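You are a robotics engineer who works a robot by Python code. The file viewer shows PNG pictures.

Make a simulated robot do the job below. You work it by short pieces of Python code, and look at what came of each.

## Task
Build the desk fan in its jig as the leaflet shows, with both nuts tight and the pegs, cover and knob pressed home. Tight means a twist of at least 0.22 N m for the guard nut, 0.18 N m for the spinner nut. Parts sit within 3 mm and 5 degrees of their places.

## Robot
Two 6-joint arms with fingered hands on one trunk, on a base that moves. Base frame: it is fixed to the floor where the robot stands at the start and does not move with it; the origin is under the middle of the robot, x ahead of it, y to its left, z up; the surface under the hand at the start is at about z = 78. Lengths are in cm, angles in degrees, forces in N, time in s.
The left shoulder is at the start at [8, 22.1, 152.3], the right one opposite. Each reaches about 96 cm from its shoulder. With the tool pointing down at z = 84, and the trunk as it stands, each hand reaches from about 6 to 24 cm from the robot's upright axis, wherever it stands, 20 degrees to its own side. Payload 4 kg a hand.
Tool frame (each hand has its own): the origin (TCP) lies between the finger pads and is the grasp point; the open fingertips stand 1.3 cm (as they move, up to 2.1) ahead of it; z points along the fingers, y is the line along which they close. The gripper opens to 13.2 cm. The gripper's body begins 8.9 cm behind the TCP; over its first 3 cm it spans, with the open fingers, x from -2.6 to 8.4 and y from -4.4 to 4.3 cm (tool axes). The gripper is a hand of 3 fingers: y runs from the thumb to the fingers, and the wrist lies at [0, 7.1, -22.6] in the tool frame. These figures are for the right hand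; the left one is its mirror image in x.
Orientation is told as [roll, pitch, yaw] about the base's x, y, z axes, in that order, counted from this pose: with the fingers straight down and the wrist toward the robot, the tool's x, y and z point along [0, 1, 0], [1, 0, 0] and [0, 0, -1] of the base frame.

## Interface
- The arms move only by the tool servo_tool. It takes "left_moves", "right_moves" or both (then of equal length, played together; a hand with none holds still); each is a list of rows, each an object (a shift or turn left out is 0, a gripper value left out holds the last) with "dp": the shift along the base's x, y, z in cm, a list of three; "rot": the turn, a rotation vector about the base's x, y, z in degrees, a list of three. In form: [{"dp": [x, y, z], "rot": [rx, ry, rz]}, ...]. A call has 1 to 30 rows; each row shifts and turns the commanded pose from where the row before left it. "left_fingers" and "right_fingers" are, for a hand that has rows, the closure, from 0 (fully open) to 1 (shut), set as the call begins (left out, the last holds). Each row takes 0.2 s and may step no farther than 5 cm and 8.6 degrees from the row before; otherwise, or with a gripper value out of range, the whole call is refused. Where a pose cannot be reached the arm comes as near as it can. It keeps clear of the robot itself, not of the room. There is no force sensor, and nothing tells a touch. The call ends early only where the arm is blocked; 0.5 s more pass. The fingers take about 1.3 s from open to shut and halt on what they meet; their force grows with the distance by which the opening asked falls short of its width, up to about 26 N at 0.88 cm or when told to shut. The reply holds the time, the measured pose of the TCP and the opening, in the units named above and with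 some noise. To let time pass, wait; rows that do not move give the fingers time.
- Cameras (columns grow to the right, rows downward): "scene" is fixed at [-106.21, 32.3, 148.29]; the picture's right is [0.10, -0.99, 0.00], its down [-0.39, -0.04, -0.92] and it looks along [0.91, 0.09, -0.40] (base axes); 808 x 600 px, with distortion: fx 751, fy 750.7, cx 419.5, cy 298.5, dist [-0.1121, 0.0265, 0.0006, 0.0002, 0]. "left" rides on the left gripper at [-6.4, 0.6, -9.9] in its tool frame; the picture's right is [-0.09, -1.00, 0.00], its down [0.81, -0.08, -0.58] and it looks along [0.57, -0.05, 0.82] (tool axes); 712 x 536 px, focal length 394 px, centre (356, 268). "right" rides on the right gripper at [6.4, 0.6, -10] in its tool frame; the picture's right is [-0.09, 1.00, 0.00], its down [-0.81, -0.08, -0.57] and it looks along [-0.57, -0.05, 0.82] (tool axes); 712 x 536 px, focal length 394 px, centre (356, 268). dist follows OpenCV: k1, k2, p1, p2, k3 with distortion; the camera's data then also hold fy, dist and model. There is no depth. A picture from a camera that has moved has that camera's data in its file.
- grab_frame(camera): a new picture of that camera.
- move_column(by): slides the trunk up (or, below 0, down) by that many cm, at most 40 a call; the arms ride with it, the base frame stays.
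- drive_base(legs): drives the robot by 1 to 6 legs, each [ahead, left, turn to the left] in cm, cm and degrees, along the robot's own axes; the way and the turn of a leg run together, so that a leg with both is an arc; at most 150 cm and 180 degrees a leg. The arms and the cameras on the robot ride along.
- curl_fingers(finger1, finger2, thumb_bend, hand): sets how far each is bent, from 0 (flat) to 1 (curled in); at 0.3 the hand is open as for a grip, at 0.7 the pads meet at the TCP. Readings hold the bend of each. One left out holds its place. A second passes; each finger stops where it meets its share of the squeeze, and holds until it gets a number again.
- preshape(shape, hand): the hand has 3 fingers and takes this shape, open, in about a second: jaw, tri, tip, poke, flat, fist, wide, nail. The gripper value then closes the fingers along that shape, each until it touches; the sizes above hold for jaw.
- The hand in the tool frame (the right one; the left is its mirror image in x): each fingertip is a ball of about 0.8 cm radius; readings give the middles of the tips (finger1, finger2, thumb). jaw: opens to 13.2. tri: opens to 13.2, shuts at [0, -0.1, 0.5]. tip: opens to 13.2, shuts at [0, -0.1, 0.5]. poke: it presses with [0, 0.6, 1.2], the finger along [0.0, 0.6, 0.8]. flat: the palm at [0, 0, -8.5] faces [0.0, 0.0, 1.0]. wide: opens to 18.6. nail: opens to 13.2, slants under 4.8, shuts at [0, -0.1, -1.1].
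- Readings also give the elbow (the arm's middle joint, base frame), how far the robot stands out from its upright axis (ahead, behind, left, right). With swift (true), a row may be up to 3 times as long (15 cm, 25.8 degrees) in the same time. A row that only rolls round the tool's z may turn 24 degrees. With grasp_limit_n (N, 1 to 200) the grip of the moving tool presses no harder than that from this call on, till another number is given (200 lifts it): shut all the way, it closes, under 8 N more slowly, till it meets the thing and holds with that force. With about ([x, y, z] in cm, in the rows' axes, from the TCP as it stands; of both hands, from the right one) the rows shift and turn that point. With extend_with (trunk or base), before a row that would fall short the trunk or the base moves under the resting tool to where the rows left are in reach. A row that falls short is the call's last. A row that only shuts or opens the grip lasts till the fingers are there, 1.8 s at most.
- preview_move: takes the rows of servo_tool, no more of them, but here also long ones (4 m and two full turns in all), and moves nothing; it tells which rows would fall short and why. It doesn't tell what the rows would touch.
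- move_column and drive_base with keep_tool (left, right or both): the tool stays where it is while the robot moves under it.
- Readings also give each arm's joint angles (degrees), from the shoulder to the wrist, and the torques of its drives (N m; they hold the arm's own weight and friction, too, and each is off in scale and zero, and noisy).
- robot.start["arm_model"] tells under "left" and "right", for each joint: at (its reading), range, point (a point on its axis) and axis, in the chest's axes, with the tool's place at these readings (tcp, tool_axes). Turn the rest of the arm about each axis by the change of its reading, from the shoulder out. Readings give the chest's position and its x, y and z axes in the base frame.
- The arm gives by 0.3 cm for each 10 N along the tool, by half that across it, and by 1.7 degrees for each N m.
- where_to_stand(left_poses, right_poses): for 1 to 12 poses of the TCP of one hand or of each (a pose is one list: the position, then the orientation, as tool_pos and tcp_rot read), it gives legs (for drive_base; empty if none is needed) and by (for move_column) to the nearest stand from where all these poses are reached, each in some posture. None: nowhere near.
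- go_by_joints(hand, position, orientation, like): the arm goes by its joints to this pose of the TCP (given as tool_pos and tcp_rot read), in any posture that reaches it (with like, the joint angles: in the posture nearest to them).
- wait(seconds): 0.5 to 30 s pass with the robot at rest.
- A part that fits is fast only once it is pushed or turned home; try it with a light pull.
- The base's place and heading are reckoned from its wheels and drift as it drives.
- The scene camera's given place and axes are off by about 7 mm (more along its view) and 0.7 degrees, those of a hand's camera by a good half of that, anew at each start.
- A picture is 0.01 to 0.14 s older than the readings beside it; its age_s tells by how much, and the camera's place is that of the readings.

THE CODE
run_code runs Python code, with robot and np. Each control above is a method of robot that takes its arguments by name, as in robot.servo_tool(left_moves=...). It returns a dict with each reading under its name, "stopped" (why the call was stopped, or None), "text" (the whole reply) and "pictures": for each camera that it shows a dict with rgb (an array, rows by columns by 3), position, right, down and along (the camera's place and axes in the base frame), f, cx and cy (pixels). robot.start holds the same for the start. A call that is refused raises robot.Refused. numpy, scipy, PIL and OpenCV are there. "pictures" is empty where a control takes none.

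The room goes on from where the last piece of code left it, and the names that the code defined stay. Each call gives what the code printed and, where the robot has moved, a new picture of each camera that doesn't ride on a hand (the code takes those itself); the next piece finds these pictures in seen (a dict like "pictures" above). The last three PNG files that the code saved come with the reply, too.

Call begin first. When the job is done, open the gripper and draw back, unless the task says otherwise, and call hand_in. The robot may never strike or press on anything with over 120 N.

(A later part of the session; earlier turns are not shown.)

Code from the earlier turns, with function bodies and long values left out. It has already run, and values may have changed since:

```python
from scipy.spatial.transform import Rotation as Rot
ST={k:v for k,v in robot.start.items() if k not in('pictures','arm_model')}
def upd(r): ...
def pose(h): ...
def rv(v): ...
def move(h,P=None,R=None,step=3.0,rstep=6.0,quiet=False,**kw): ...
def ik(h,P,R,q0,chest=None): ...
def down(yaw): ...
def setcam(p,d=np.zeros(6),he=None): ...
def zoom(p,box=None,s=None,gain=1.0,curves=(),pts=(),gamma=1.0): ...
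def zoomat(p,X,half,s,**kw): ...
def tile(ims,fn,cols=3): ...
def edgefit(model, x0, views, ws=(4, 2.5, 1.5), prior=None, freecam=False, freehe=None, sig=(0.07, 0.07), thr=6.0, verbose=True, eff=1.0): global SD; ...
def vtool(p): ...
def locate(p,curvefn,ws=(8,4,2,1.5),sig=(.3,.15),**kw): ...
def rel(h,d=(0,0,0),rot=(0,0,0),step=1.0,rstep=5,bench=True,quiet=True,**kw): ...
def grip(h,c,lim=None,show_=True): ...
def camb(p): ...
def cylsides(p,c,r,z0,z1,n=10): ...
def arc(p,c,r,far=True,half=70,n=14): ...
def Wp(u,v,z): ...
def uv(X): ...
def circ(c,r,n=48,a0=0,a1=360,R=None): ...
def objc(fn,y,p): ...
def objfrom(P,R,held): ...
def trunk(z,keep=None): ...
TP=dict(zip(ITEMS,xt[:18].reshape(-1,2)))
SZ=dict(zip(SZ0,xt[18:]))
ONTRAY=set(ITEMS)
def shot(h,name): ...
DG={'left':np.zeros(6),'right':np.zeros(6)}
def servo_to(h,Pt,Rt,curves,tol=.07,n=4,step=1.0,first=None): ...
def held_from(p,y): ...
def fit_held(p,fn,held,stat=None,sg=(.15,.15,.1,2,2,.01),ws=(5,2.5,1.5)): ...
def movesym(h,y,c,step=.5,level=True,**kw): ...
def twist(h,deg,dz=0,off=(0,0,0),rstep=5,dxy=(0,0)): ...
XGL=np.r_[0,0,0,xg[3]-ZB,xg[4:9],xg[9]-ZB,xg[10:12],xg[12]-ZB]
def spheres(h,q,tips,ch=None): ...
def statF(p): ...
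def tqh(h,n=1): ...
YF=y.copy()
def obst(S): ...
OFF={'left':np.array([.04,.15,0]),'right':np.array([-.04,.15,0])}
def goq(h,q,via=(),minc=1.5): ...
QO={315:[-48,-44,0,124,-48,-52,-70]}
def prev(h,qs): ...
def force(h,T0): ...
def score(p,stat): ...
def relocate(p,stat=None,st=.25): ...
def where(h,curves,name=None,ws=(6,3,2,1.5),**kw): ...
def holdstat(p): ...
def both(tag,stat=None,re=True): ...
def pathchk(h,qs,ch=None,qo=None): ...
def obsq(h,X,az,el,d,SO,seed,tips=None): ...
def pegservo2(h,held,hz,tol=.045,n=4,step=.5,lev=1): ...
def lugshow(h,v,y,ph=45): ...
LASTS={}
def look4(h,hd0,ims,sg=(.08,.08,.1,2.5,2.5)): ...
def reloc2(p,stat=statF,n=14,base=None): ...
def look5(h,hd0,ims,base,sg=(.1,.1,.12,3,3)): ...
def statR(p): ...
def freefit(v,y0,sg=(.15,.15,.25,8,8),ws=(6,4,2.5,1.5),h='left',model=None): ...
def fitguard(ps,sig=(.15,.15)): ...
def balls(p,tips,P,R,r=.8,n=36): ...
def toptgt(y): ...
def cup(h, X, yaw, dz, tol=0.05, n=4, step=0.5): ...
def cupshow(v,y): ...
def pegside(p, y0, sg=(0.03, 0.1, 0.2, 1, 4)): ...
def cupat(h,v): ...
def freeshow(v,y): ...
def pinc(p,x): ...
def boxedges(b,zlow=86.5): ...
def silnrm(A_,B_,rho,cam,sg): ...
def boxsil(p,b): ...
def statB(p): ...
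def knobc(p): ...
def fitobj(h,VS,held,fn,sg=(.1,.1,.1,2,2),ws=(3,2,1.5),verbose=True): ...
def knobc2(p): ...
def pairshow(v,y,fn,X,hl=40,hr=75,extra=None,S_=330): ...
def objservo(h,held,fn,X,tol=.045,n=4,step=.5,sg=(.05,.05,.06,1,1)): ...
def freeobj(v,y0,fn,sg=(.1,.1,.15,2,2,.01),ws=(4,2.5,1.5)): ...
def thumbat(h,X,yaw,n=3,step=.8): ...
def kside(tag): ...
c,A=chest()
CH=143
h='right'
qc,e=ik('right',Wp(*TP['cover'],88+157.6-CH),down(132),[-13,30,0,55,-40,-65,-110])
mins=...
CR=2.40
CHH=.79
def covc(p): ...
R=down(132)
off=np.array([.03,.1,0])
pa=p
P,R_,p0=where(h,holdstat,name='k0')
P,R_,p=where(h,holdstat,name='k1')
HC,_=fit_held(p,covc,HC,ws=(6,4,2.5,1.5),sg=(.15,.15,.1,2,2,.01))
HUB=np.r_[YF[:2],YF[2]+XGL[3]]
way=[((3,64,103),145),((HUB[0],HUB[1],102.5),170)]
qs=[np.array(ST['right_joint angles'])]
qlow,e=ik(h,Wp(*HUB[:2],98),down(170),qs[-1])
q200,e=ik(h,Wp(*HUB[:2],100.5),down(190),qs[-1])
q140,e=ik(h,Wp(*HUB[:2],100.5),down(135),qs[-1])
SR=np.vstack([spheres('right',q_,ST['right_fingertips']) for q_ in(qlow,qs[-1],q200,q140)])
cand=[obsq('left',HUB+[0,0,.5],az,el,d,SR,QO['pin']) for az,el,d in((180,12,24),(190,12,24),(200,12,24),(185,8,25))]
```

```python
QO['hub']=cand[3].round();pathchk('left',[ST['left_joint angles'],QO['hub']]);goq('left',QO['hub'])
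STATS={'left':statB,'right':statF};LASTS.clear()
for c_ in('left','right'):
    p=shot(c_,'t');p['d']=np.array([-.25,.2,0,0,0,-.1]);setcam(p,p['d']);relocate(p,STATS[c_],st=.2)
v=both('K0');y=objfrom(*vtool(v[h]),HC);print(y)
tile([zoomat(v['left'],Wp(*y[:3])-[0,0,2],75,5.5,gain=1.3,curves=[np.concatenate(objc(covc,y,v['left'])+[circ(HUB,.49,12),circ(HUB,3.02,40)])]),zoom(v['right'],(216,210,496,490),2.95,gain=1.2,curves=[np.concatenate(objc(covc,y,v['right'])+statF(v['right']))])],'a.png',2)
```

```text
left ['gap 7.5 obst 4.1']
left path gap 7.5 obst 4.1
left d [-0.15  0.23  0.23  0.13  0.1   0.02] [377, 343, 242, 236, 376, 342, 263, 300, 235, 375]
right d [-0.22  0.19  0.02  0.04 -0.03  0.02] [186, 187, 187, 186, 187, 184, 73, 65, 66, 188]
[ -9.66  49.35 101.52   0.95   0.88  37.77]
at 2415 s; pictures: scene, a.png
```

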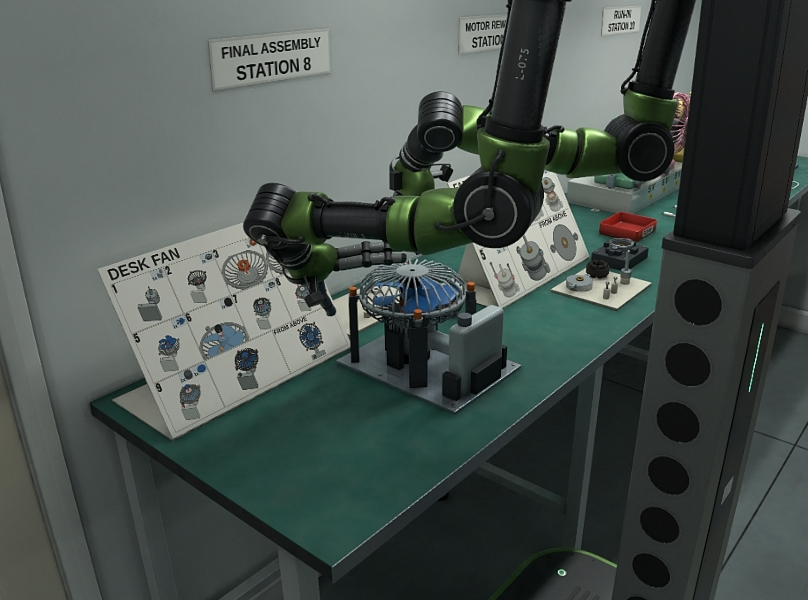

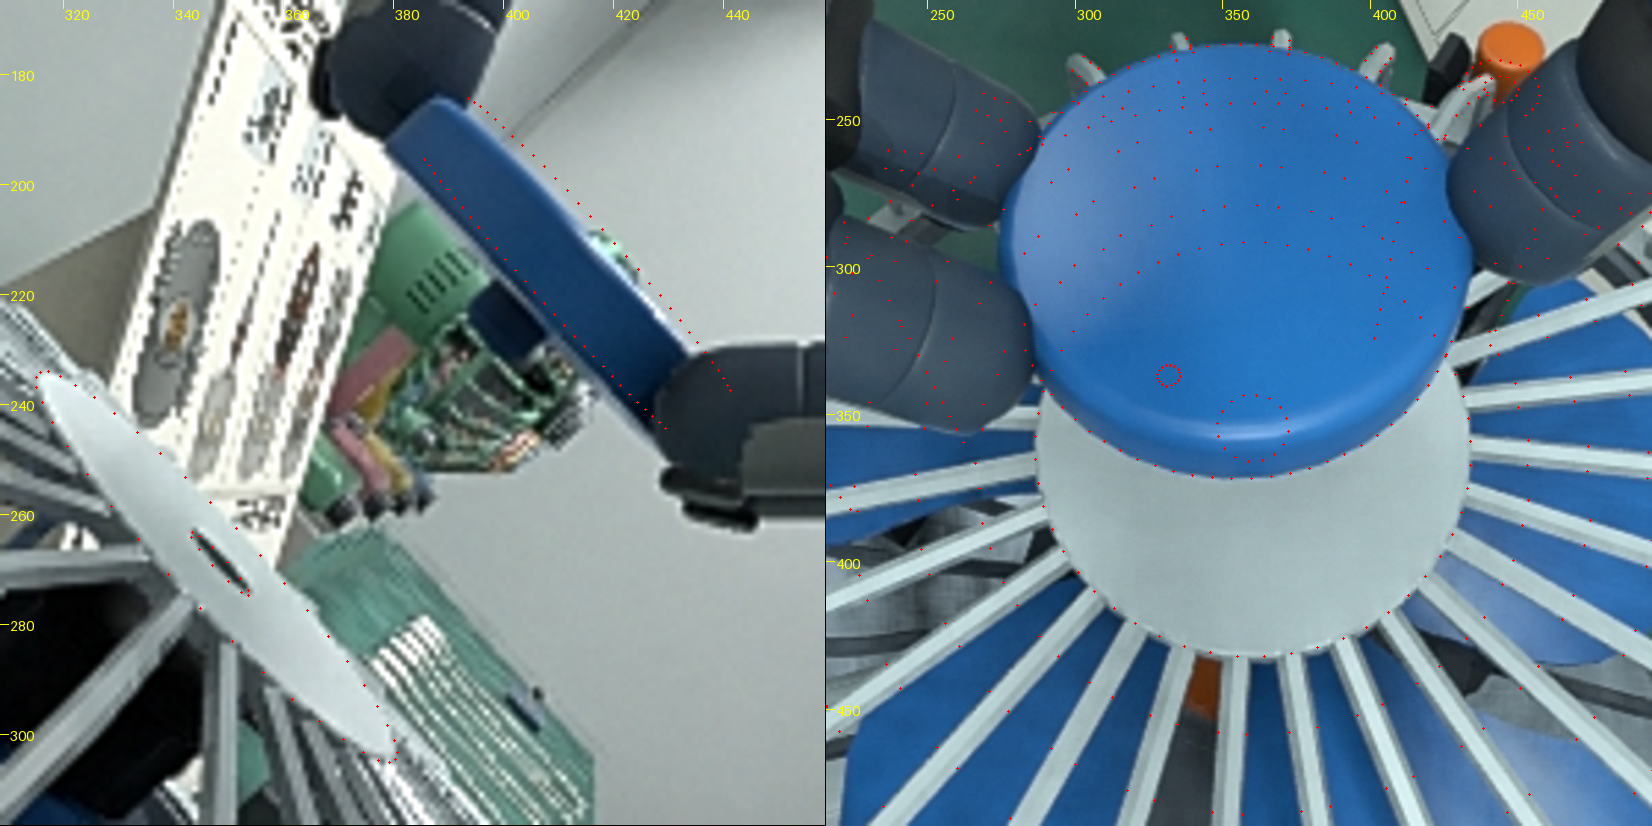

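```python
CS=dict(r=.44,l=.58)
def covs(p):
    L=covc(p);cam=camb(p)
    if cam[2]<5: L+=cylsides(p,[0,0],CS['r'],-CS['l']+.12,-.1,5)+[arc(p,[0,0,-CS['l']],CS['r']-.06,cam[2]<-CS['l'],55,7)]
    return L
HC=(np.array([.08,.1,1.12]),HC[1]);HC=fitobj(h,[v],HC,covs,ws=(4,2.5,1.5))
y=objfrom(*vtool(v[h]),HC)
movesym(h,y,HUB+[0,0,2.6],step=1.0,rstep=2)
OFF['right']=HC[0].copy();CK=[];LASTS.clear()
for i,d in enumerate((0,20,-50)):
    if d: twist(h,d,off=OFF[h],rstep=6)
    CK.append(both('C%d'%i));print([round(score(p,STATS[c_])) for c_,p in CK[-1].items()])
twist(h,30,off=OFF[h],rstep=6)
HC=fitobj(h,CK,HC,covs,ws=(4,2.5,1.5))
hubc=lambda p:[circ(HUB,.49,12),circ(HUB,3.02,40)]
ims=[]
for v in CK:
    y=objfrom(*vtool(v[h]),HC);ims+=pairshow(v,y,covs,y[:3]-[0,0,1],hl=52,hr=115,extra=hubc,S_=560)
tile(ims[::2]+ims[1::2],'a.png',3)
```

```text
n [72, 47] med [0.43 0.77]
held [0.12 0.04 1.1 ] axis [  1.05   0.12 -57.29]
[370, 215]
[382, 219]
[366, 213]
n [73, 30, 72, 36, 63, 23] med [0.65 0.51 0.32 0.44 0.46 0.92]
held [-0.03 -0.    1.2 ] axis [  0.     1.09 -57.29]
at 2424 s; pictures: scene, a.png
```

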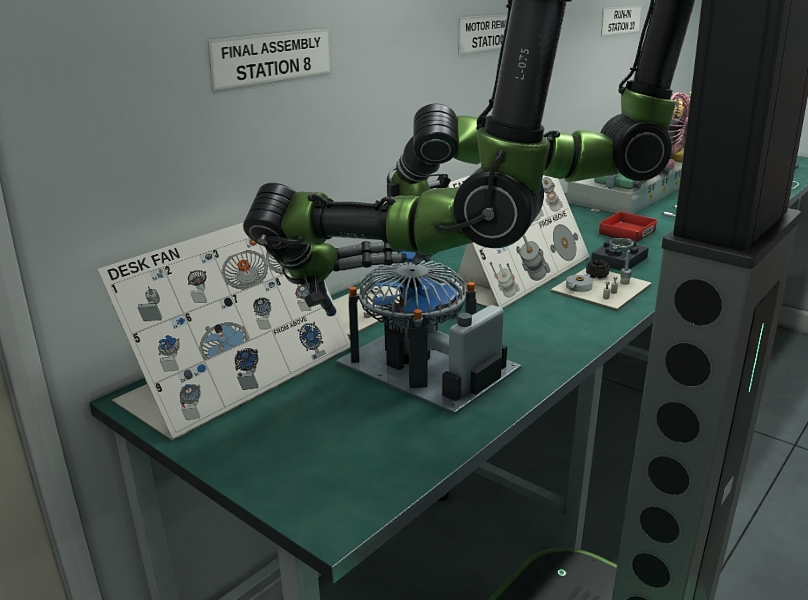

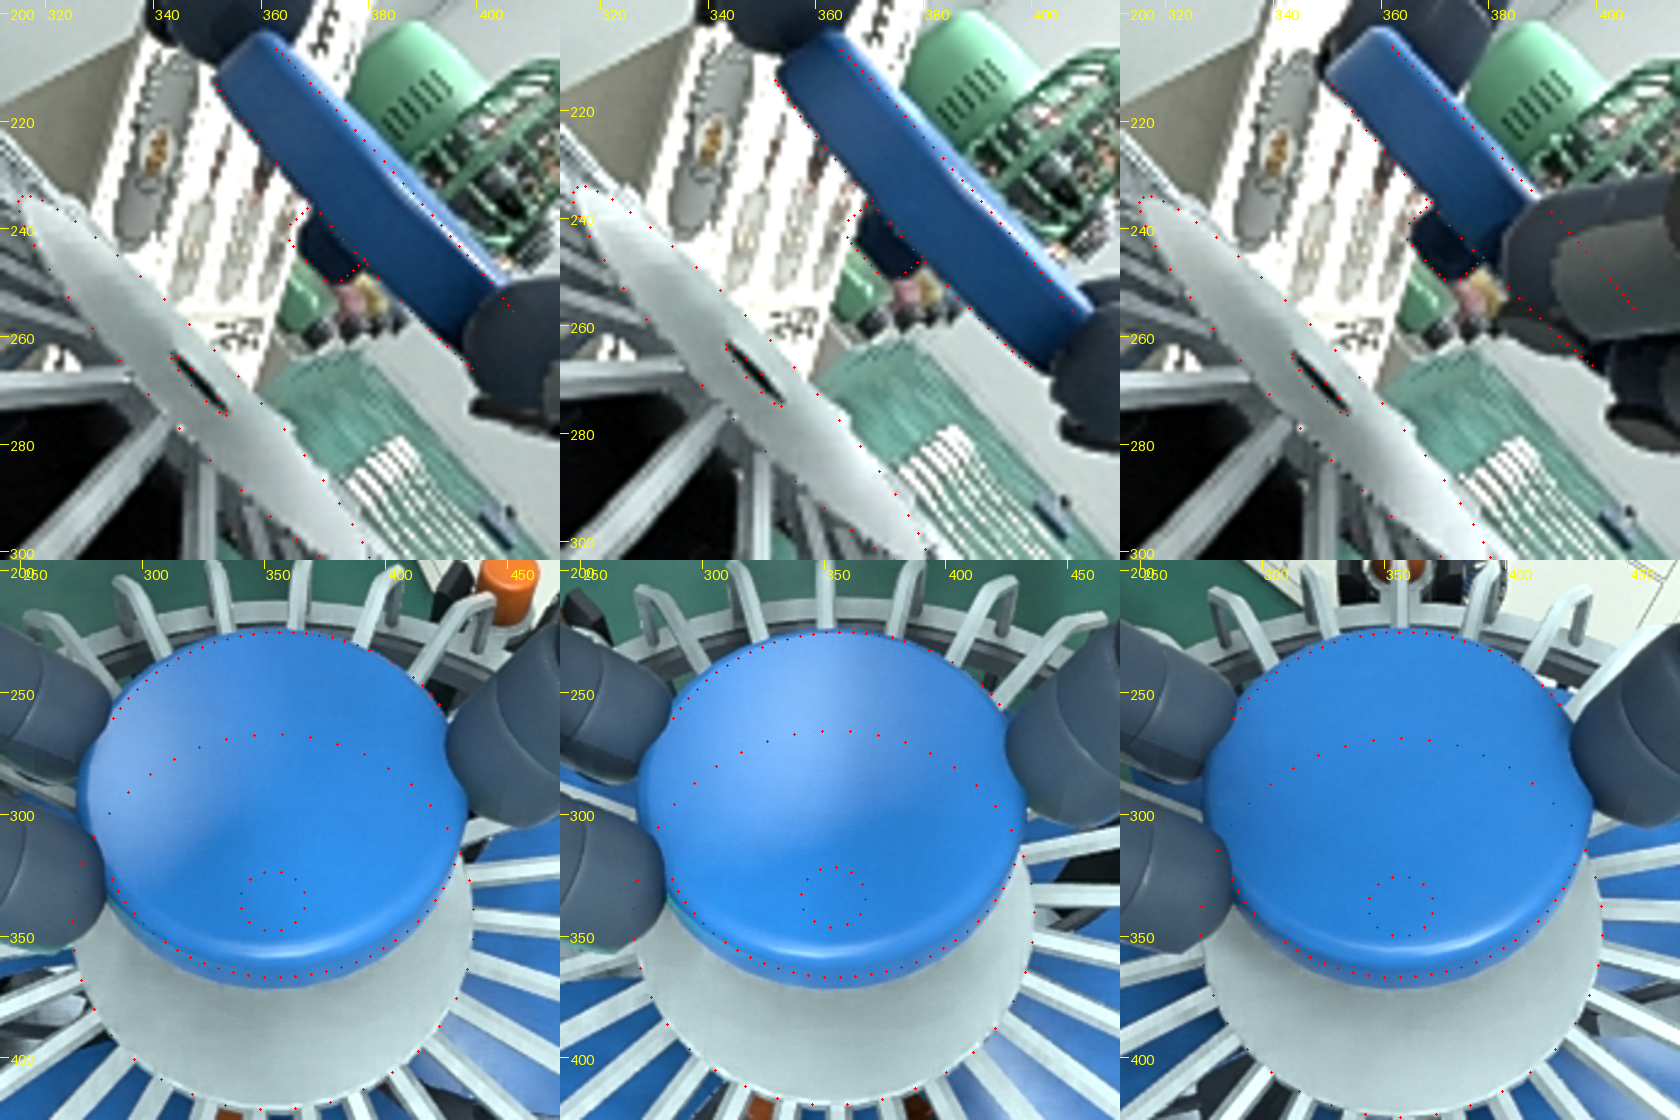

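```python
def covm(p,R_,H_,sr,sl,rho=.2):
    cam=camb(p);el=np.arctan2(cam[2]-H_,np.hypot(*cam[:2]))
    if cam[2]>5:
        L=[arc(p,[0,0,H_-rho+rho*np.cos(el)],R_-rho+rho*np.sin(el),True,62,34),arc(p,[0,0,0],R_,False,55,34)]
    else:
        L=[arc(p,[0,0,H_],R_-rho,cam[2]>H_,55,20),arc(p,[0,0,0],R_,cam[2]<0,60,24)]+cylsides(p,[0,0],R_,.1,H_-rho,4)*2
        L+=cylsides(p,[0,0],sr,-sl+.1,-.2,5)*2+[arc(p,[0,0,-sl],sr-.03,cam[2]<-sl,55,7)]
    return L
TL={id(p):vtool(v[h]) for v in CK for p in v.values()};ps=[p for v in CK for p in v.values()]
H00=(np.array([.1,.1,1.12]),Rot.from_rotvec([0,0,0]).as_matrix()@held_from(p0,np.r_[TP['cover'],SZ['cov_z0'],0,0,0])[1])
def hdx(x): return H00[0]+x[:3],Rot.from_rotvec([x[3],x[4],0],degrees=True).as_matrix()@H00[1]
x0=np.array([0,0,0,0,0,2.43,.82,.44,.58])
xx=edgefit(lambda x,p:objc(lambda p_:covm(p_,*x[5:]),objfrom(*TL[id(p)],hdx(x)),p),x0,ps,ws=(3,2,1.5),prior=lambda x:(x-x0)/(.1,.1,.1,2,2,.05,.05,.03,.05))
HC=hdx(xx);CD=xx[5:];print(HC[0],HC[1][:,2]*57.3,CD)
covf=lambda p:covm(p,*CD)
ims=[]
for v in CK:
    y=objfrom(*vtool(v[h]),HC);ims+=pairshow(v,y,covf,y[:3]-[0,0,.5],hl=48,hr=105,extra=hubc,S_=560)
tile(ims[::2]+ims[1::2],'a.png',3)
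```

```text
n [79, 65, 81, 64, 74, 63] med [0.46 0.18 0.44 0.2  0.4  0.57]
[-0.01  0.09  1.15] [  0.25   1.22 -57.29] [2.44 0.8  0.43 0.63]
at 2424 s; pictures: a.png
```

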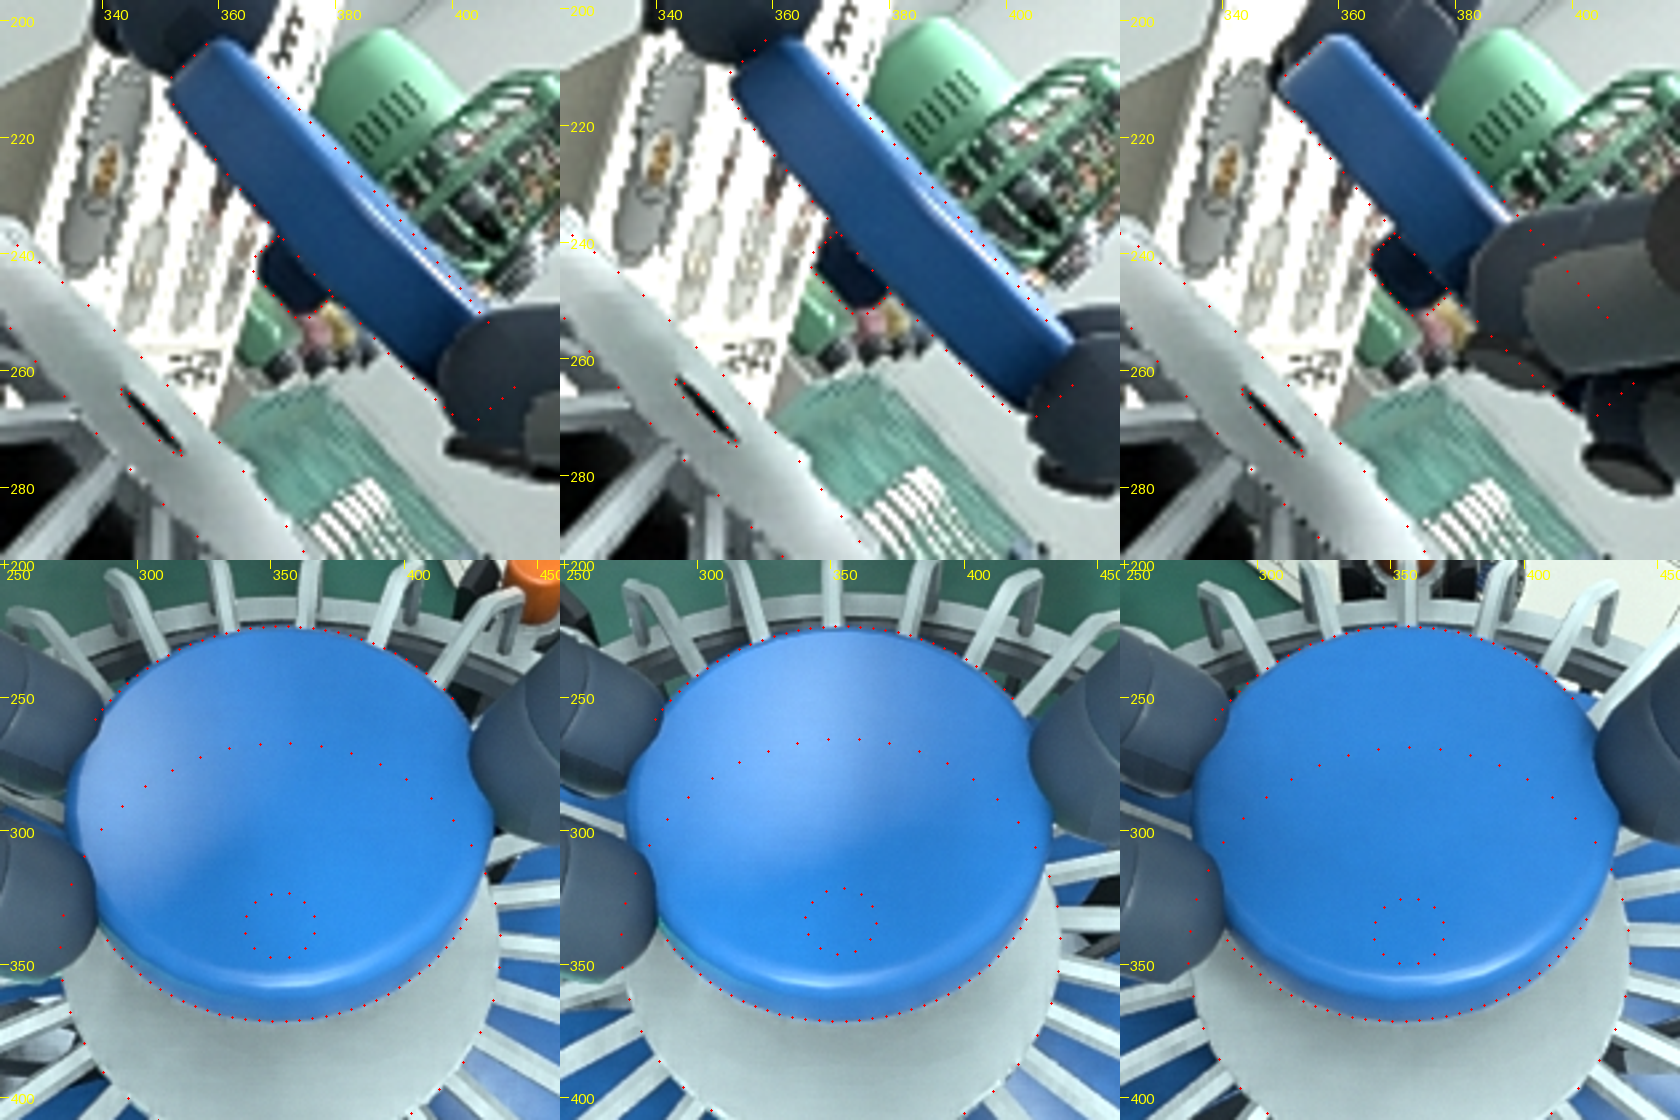

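```python
def hubm(p,x,rh=3.02):
    cam=camb(p)
    if cam[2]-x[2]>6: return [arc(p,x,rh,False,80,60)]
    return [circ(x,rh,48)]+[circ(x,.49,14)]*3
def fithub(v,x0=None):
    x0=HUB if x0 is None else x0
    return edgefit(lambda x,p:hubm(p,x),x0,list(v.values()),ws=(2.5,1.5),prior=lambda x:(x-x0)/(.1,.1,.03),verbose=False)
for v in CK: print('hub',fithub(v)-HUB)
def covnow(held,sg=(.03,.03,.04,.7,.7)):
    v=both('N');hb=fithub(v);hd=fitobj(h,[v],held,covf,sg=sg,ws=(2.5,1.5),verbose=False);y=objfrom(*vtool(v[h]),hd);a=rv(y[3:])[:,2];tip=y[:3]-a*CD[3]-hb
    print('  tip',tip,'gap %.2f'%(y[2]-hb[2]),'lean',a[:2]*57.3,'hub',hb-HUB,'held',hd[0],hd[1][:2,2]*57.3,[round(score(p,STATS[c])) for c,p in v.items()])
    return v,y,hd,hb,tip,a
LASTS.clear()
for hz,n,tol in((.9,2,.08),(.22,6,.035)):
    for i in range(n):
        v,y,hd,hb,tip,a=covnow(HC);e=tip-[0,0,hz]
        if np.hypot(*e[:2])<tol and abs(e[2])<.1 and np.hypot(*a[:2])<.018 or (i==n-1 and hz<.5): break
        if np.hypot(*a[:2])>.018: movesym(h,y,hb+[0,0,hz+CD[3]],step=.4,rstep=2)
        else: rel(h,-e,step=.3)
tile(pairshow(v,y,covf,y[:3],hl=48,hr=115,extra=lambda p:hubm(p,hb),S_=850),'a.png',2)
```

```text
hub [ 0.   -0.01  0.02]
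hub [ 0.01 -0.    0.03]
hub [ 0.   -0.    0.02]
  tip [-0.16  0.01  2.02] gap 2.64 lean [-1.14 -0.62] hub [ 0.   -0.01  0.02] held [0.   0.05 1.13] [0.25 1.01] [369, 213]
  tip [ 0.03 -0.08  0.89] gap 1.52 lean [-0.05  0.19] hub [ 0.   -0.01  0.02] held [0.01 0.05 1.12] [0.03 1.01] [366, 233]
  tip [-0.03  0.03  0.91] gap 1.53 lean [-0.16  0.43] hub [ 0.   -0.    0.02] held [0.02 0.04 1.14] [-0.12  0.78] [363, 219]
  tip [0.06 0.06 0.24] gap 0.87 lean [-0.03  1.24] hub [ 0.   -0.01  0.03] held [0.01 0.04 1.16] [-0.14 -0.04] [344, 222]
  tip [-0.01 -0.05  0.21] gap 0.84 lean [-0.55 -0.24] hub [ 0.   -0.01  0.03] held [0.03 0.05 1.15] [-0.47  0.3 ] [350, 220]
  tip [-0.03 -0.04  0.14] gap 0.76 lean [-1.03  0.1 ] hub [ 0.   -0.    0.03] held [0.03 0.06 1.16] [-1.01  0.07] [353, 221]
  tip [0.   0.06 0.24] gap 0.87 lean [ 0.12 -0.45] hub [ 0.   -0.    0.03] held [0.01 0.07 1.19] [-0.98  0.51] [349, 223]
  tip [-0.   -0.05  0.19] gap 0.82 lean [ 0.26 -0.43] hub [ 0.01 -0.01  0.04] held [0.02 0.06 1.17] [-0.84  0.47] [357, 221]
at 2437 s; pictures: scene, a.png
```

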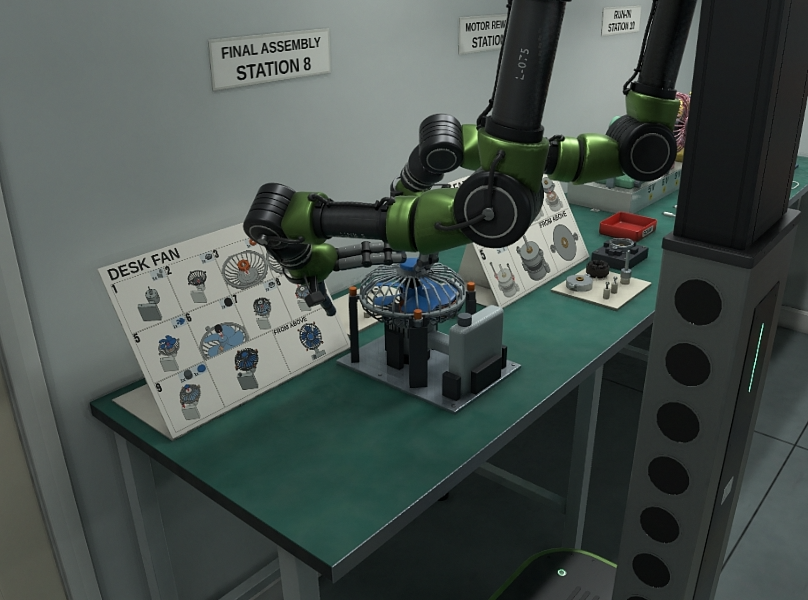

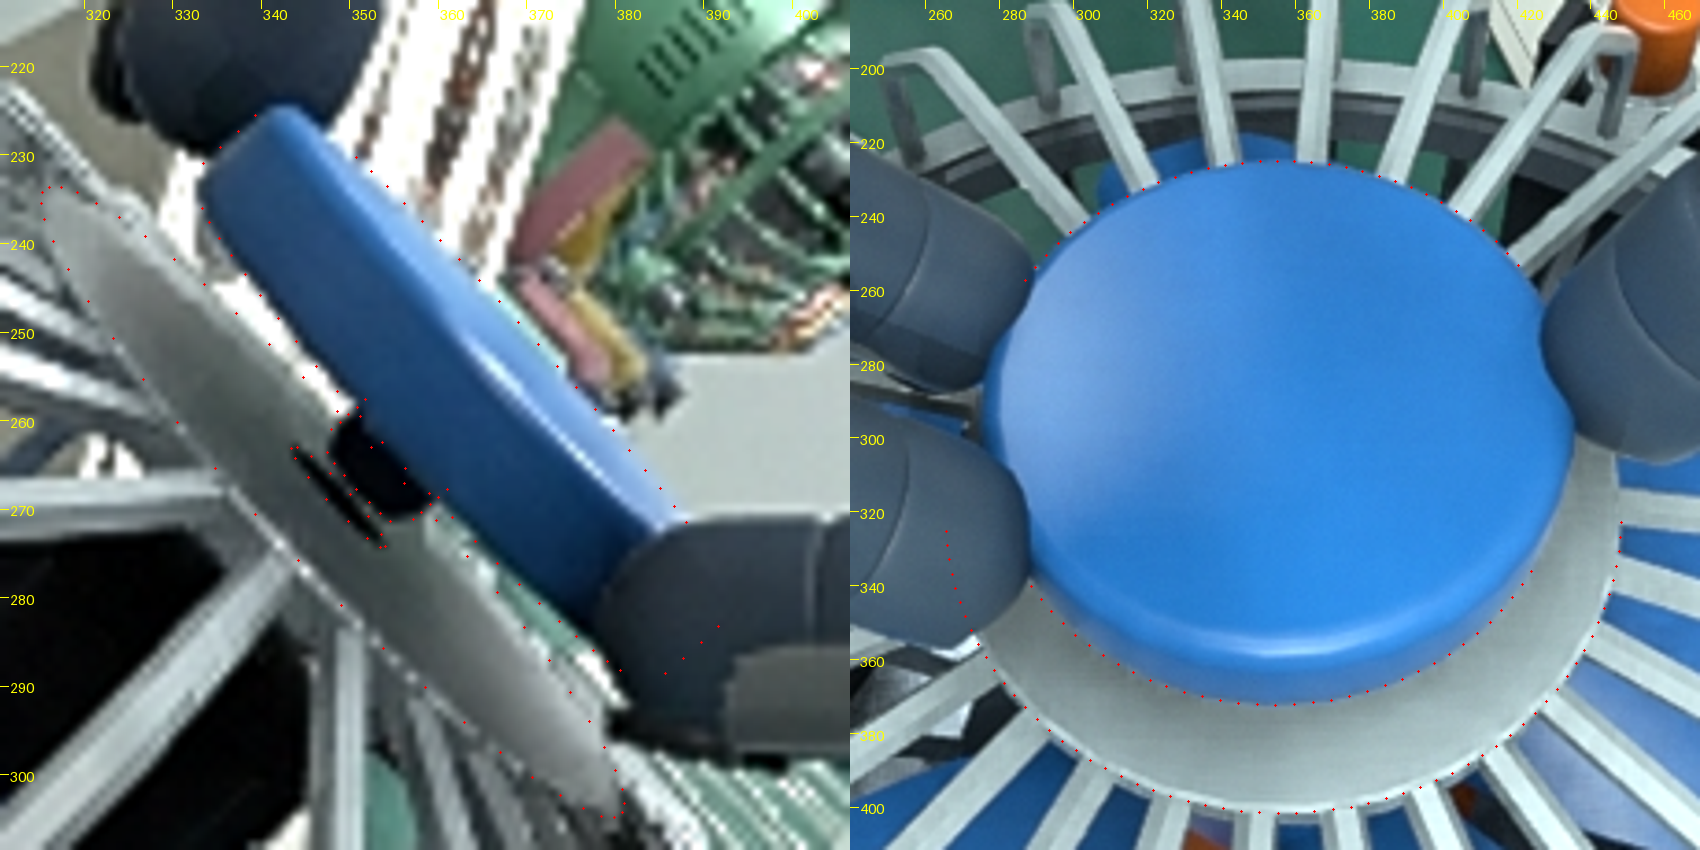

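```python
ims=[];HC=hd
rel(h,(0,.02,-.08),step=.04);T0=tqh(h,2)
for i in range(4):
    rel(h,(0,0,-.16),step=.08);F,M=force(h,T0)
    v,y,hd,hb,tip,a=covnow(HC,sg=(.04,.04,.1,1.5,1.5));print('     F',F,uv(pose(h)[0]))
    ims+=pairshow(v,y,covf,HUB+[0,0,.5],hl=48,hr=115,S_=470)
    if abs(F[2])>5 or np.hypot(*a[:2])>.07 or y[2]-hb[2]<.3: break
tile(ims[::2]+ims[1::2],'a.png',len(ims)//2)
```

```text
tip [-0.02  0.01 -0.06] gap 0.57 lean [0.09 0.02] hub [ 0.01 -0.01  0.04] held [0.03 0.05 1.16] [-1.09  0.05] [335, 226]
     F [-0.84  0.92 -1.  ] [-9.59 49.79 98.5 ]
  tip [-0.03  0.02 -0.23] gap 0.40 lean [0.13 0.05] hub [ 0.01 -0.    0.03] held [0.03 0.05 1.16] [-1.06  0.02] [336, 223]
     F [-0.22  0.74 -0.8 ] [-9.56 49.75 98.33]
  tip [-0.02  0.02 -0.4 ] gap 0.23 lean [ 0.3  -1.38] hub [ 0.01 -0.01  0.05] held [-0.    0.08  1.17] [-0.65  1.42] [333, 218]
     F [ 1.2  -1.17 -0.54] [-9.57 49.55 98.26]
at 2445 s; pictures: scene, a.png
```

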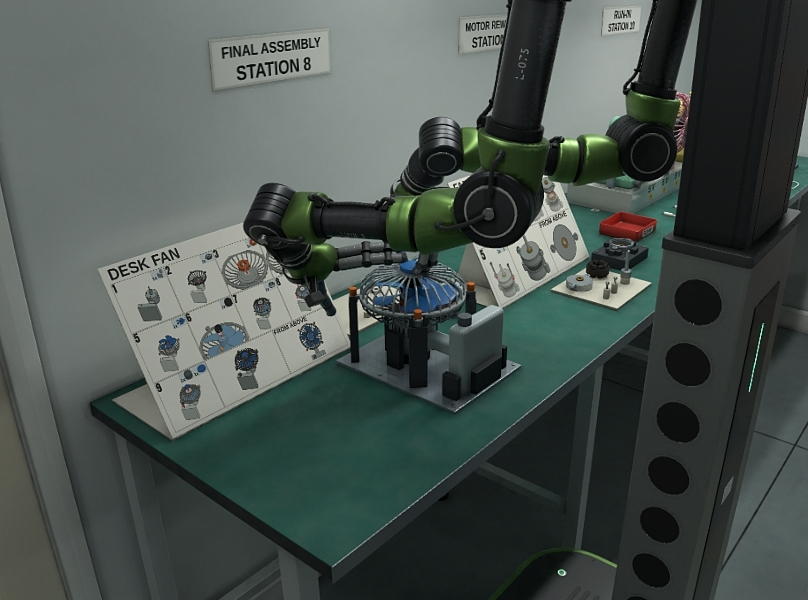

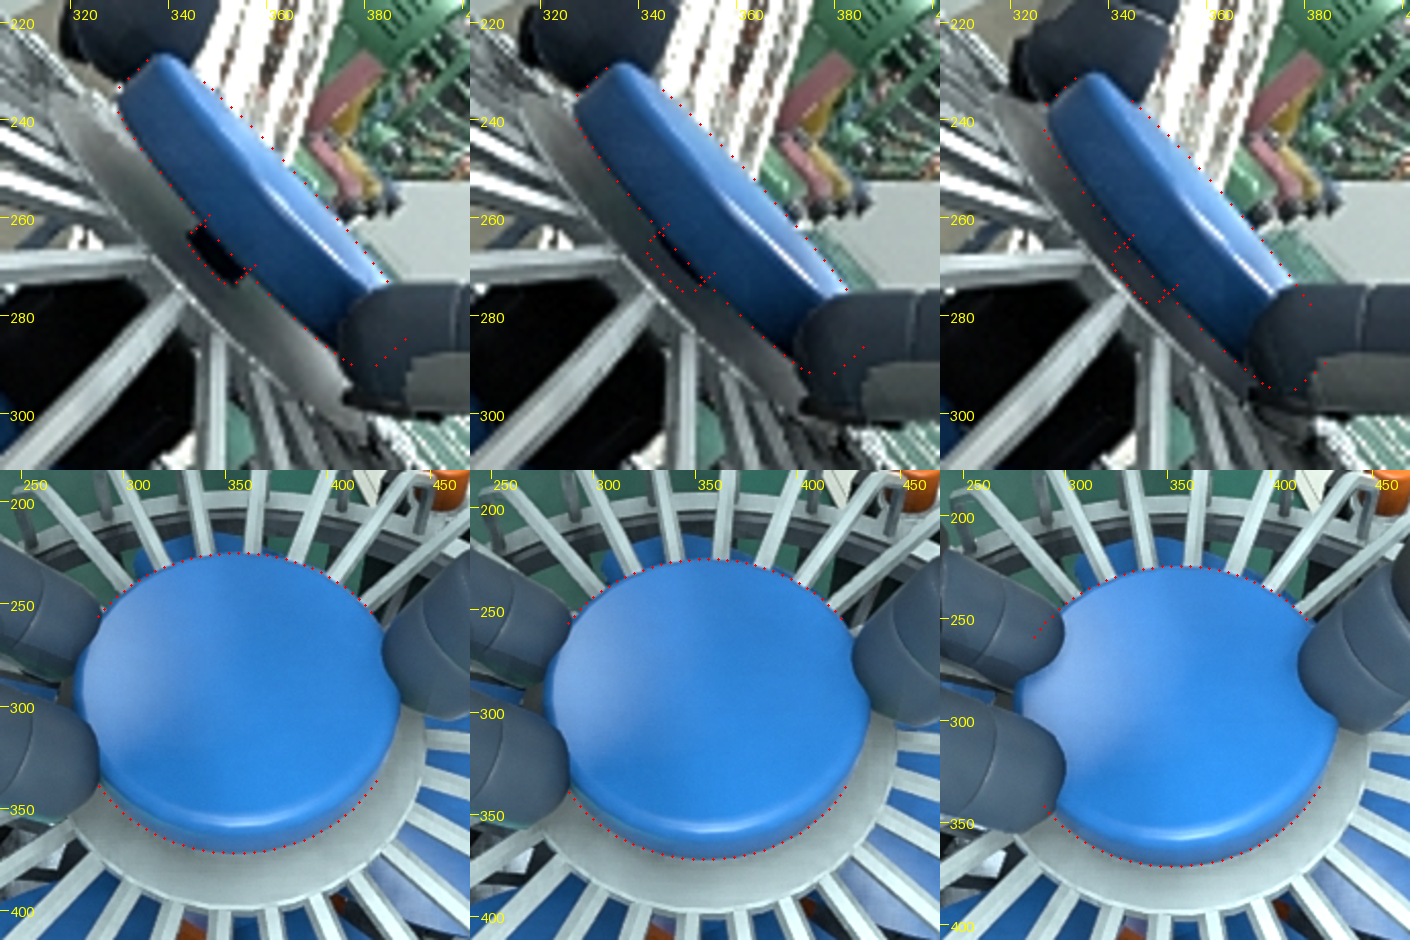

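```python
print(ST['right_fingertips'],ST['right_opening'])
grip(h,1-5.2/13.2,9)
rel(h,(0,0,.8),step=.2);rel(h,(0,0,2.4),step=.8)
LASTS.clear();v=both('F');hb=fithub(v)
def covfree(v,hb,z0):
    best=None
    for dz in(0,-.15,.15):
        y0=np.r_[hb+[0,0,z0+dz],0,0,0];fn=lambda p:covm(p,*CD)[:6 if camb(p)[2]<5 else 2]
        y=edgefit(lambda y,p:objc(fn,y,p),y0,list(v.values()),ws=(3,2,1.5),prior=lambda y:(y-y0)/(.06,.06,.15,2,2,.01),verbose=False);sc=sum(score(p,lambda p:objc(fn,y,p)) for p in v.values())
        if best is None or sc>best[0]: best=(sc,y)
    y=best[1];print('cover',y[:3]-hb,'lean',rv(y[3:])[:2,2]*57.3,'score %.0f'%best[0]);return y
YC=covfree(v,hb,.18)
tile(pairshow(v,YC,covf,HUB+[0,0,.4],hl=48,hr=100,extra=lambda p:hubm(p,hb)[:1],S_=850),'a.png',2)
```

```text
[[1.19, 2.5, 0.48], [-1.25, 2.52, 0.5], [0.07, -2.59, 0.22]] 3.55
grip 0.606060606060606 open 5.14 [0.55, 0.54, 0.54] [[1.21, 3.26, 0.47], [-1.22, 3.41, 0.46], [0.05, -3.55, 0.45]]
cover [-0.02  0.    0.13] lean [-1.15  0.46] score 77
at 2450 s; pictures: scene, a.png
```

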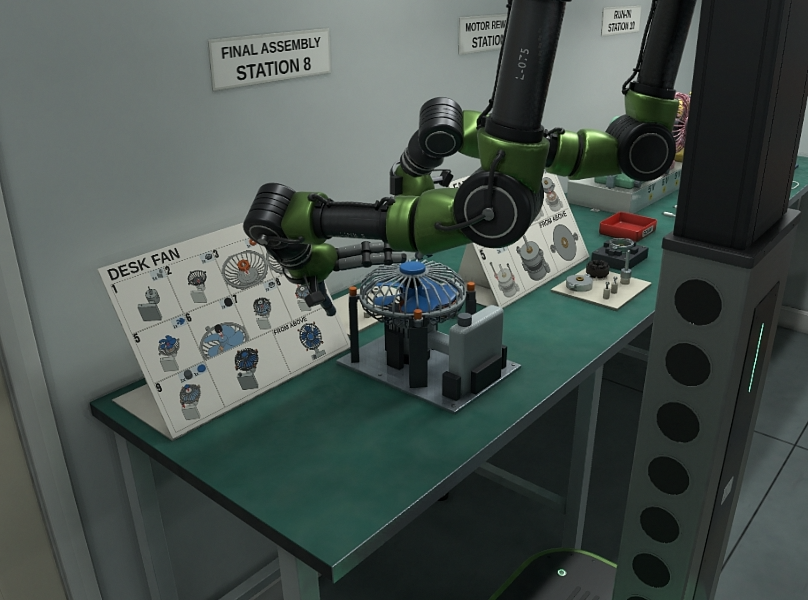

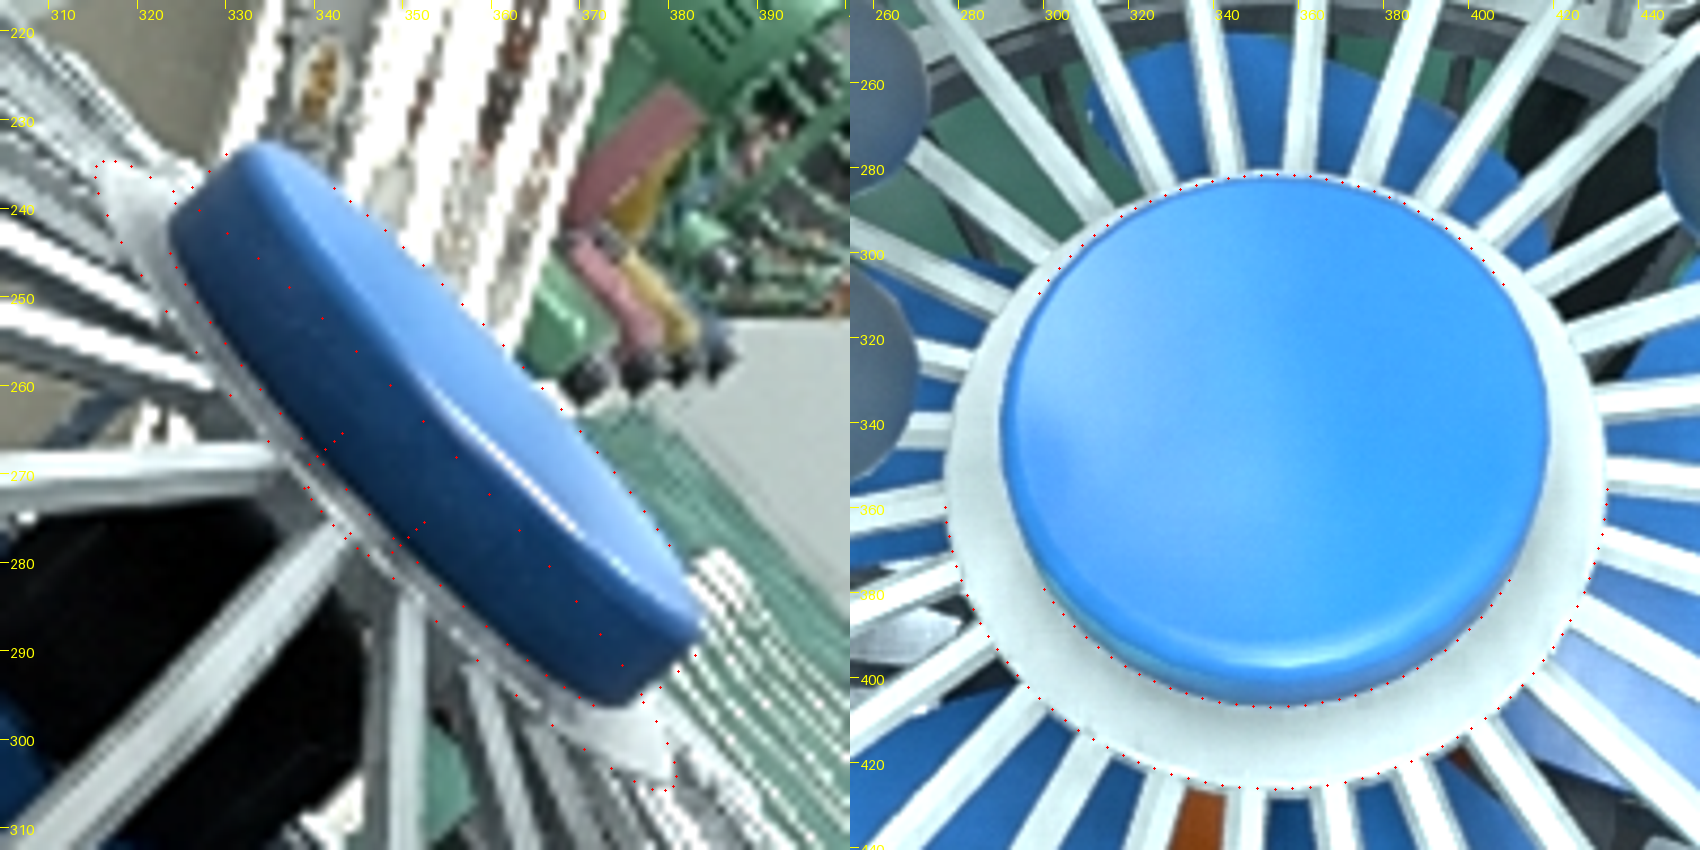

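```python
grip(h,1-.3/13.2,200)
R=down(170);off=np.array([0,.25,0])
P,R_,p=servo_to(h,Wp(*hb[:2],99.55)-R@off,R,statF,tol=.1,n=3,step=.5)
rel(h,(0,0,-.1),step=.05);T0=tqh(h,2);ims=[]
def cside(tag='Z'):
    p=shot('left',tag);p['d']=DG['left'].copy();setcam(p,p['d']);locate(p,statB,ws=(3,2,1.5),verbose=False)
    y=edgefit(lambda y,p:objc(lambda p_:[arc(p_,[0,0,0],CD[0],False,60,30)],np.r_[YC[:2],y[0],0,0,0],p),[YC[2]-.03],[p],ws=(2,1.5),verbose=False)
    ims.append(zoomat(p,Wp(*HUB)+[0,0,.5],48,3.9,gain=1.4));return y[0]-hb[2]
print('start',cside())
for i in range(9):
    rel(h,(0,0,-.2),step=.1);F,M=force(h,T0);g=cside();print(i,'gap %.2f'%g,'F',F,uv(pose(h)[0]),ST['right_fingertips'])
    if abs(F[2])>20: break
rel(h,(0,0,1.5),step=.4);rel(h,(0,0,2),step=1)
print('end',cside());tile(ims,'a.png',5)
```

```text
grip 0.9772727272727273 open 0.45 [0.68, 0.69, 0.68] [[1.18, 0.98, 0.6], [-1.23, 1.07, 0.48], [-0.01, -0.97, 0.28]]
 err [-0.01 -0.14  1.88] [ 0.13  1.18 -0.  ]
 err [-0.02  0.1   0.03] [ 0.23  0.   -0.02]
 err [-0.04 -0.02 -0.04] [ 0.25  0.02 -0.03]
start 0.09723430909924957
0 gap 0.10 F [-0.07  0.54 -0.3 ] [-9.56 49.84 99.12] [[1.29, 1.04, 0.47], [-1.23, 1.07, 0.48], [0.03, -1.08, 0.34]]
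1 gap 0.10 F [-0.23  2.35 -3.93] [-9.63 49.77 99.09] [[1.23, 0.89, 0.55], [-1.23, 1.07, 0.48], [0.03, -1.08, 0.34]]
2 gap 0.10 F [-1.82  0.56 -6.99] [-9.65 49.81 99.11] [[1.16, 0.96, 0.46], [-1.24, 0.97, 0.48], [0.03, -0.96, 0.41]]
3 gap 0.13 F [ -3.45   3.51 -11.78] [-9.68 49.78 99.13] [[1.24, 0.9, 0.59], [-1.24, 0.97, 0.48], [0.03, -0.96, 0.41]]
4 gap 0.11 F [ -2.02   3.27 -15.81] [-9.68 49.85 99.11] [[1.19, 0.94, 0.45], [-1.22, 1.0, 0.49], [0.03, -0.96, 0.41]]
5 gap 0.12 F [ -2.26   4.79 -21.54] [-9.56 49.89 99.08] [[1.19, 0.94, 0.45], [-1.14, 0.89, 0.51], [-0.03, -0.98, 0.38]]
end 0.12329542399554327
at 2471 s; pictures: scene, a.png
```

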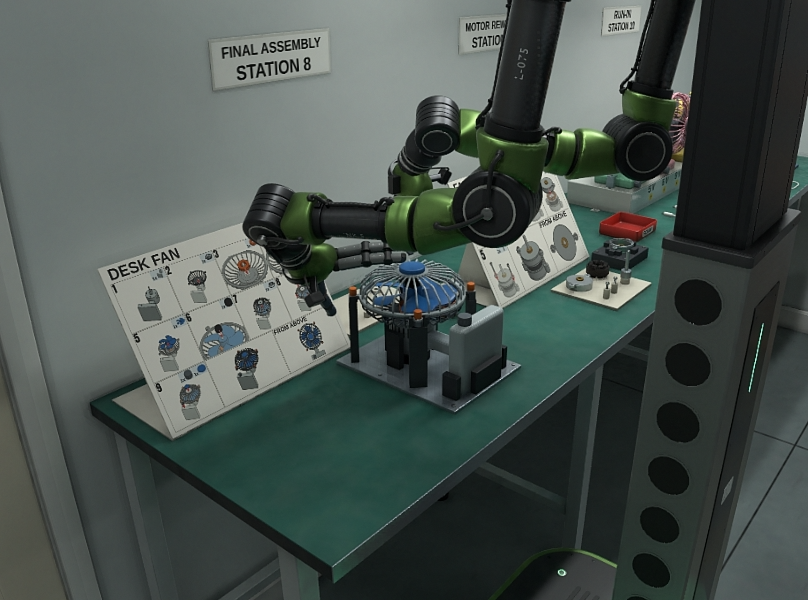

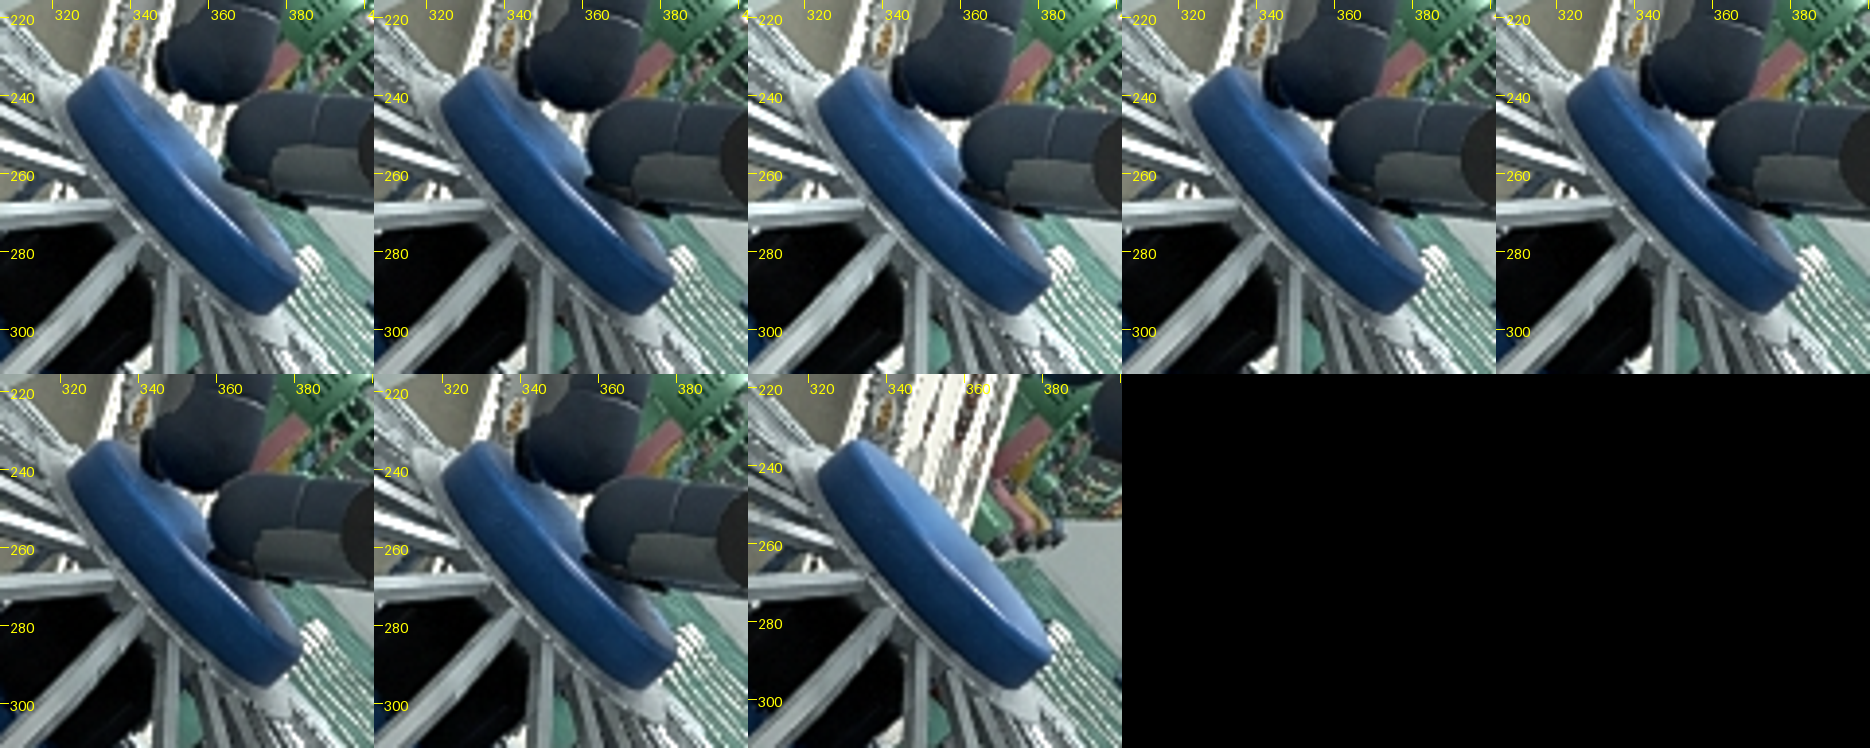

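```python
grip(h,1-5.4/13.2,5)
R=down(170);off=np.array([0,.07,0]);hb0=hb.copy()
P,R_,p=servo_to(h,Wp(*hb[:2],99.6)-R@off,R,statF,tol=.1,n=3,step=.7)
P,R_,p=servo_to(h,Wp(*hb[:2],98.3)-R@off,R,statF,tol=.07,n=4,step=.3,first=(P,R_,p))
ims=[];print('open',cside())
grip(h,1-4.7/13.2,5);grip(h,1-3.3/13.2,5);upd(robot.wait(seconds=1));print(ST['right_fingertips'])
T0=tqh(h,3);print('start',cside())
for i in range(5):
    rel(h,(0,0,.1),step=.05);F,M=force(h,T0);g=cside();print(i,'gap %.2f'%g,'F',F,uv(pose(h)[0]),ST['right_opening'])
    if g>.3: break
tile(ims,'a.png',4)
```

```text
grip 0.5909090909090908 open 5.3 [0.53, 0.54, 0.54] [[1.15, 3.51, 0.5], [-1.15, 3.53, 0.51], [-0.01, -3.61, 0.39]]
 err [0.1  0.08 2.11] [-0.18 -0.34 -0.04]
 err [-0.04  0.06 -0.09] [ 0.14 -0.08 -0.04]
 err [-0.02  0.05 -0.01] [-0.24  0.27 -0.05]
 err [-0.02  0.05  1.29] [-0.24  0.27 -0.05]
 err [ 0.05  0.01 -0.04] [ 0.01 -0.14 -0.04]
open 0.10568874618988389
grip 0.6439393939393939 open 4.69 [0.56, 0.56, 0.56] [[1.21, 3.22, 0.51], [-1.19, 3.14, 0.56], [0.03, -3.27, 0.44]]
grip 0.75 open 4.12 [0.58, 0.57, 0.58] [[1.23, 2.84, 0.5], [-1.16, 2.89, 0.48], [-0.07, -3.03, 0.43]]
[[1.23, 2.84, 0.5], [-1.16, 2.89, 0.48], [-0.07, -3.03, 0.43]]
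start 0.10719803482162149
0 gap 0.13 F [ 1.12 -0.68  1.36] [-9.58 49.68 98.35] 4.05
1 gap 0.10 F [0.19 0.89 0.88] [-9.63 49.72 98.51] 3.87
2 gap 0.10 F [ 0.93  2.21 -3.41] [-9.62 49.53 99.  ] 3.27
3 gap 0.10 F [ 1.31 -0.18 -3.32] [-9.62 49.48 99.01] 3.17
4 gap 0.10 F [-1.01  1.51 -2.39] [-9.62 49.48 99.03] 3.16
at 2492 s; pictures: scene, a.png
```

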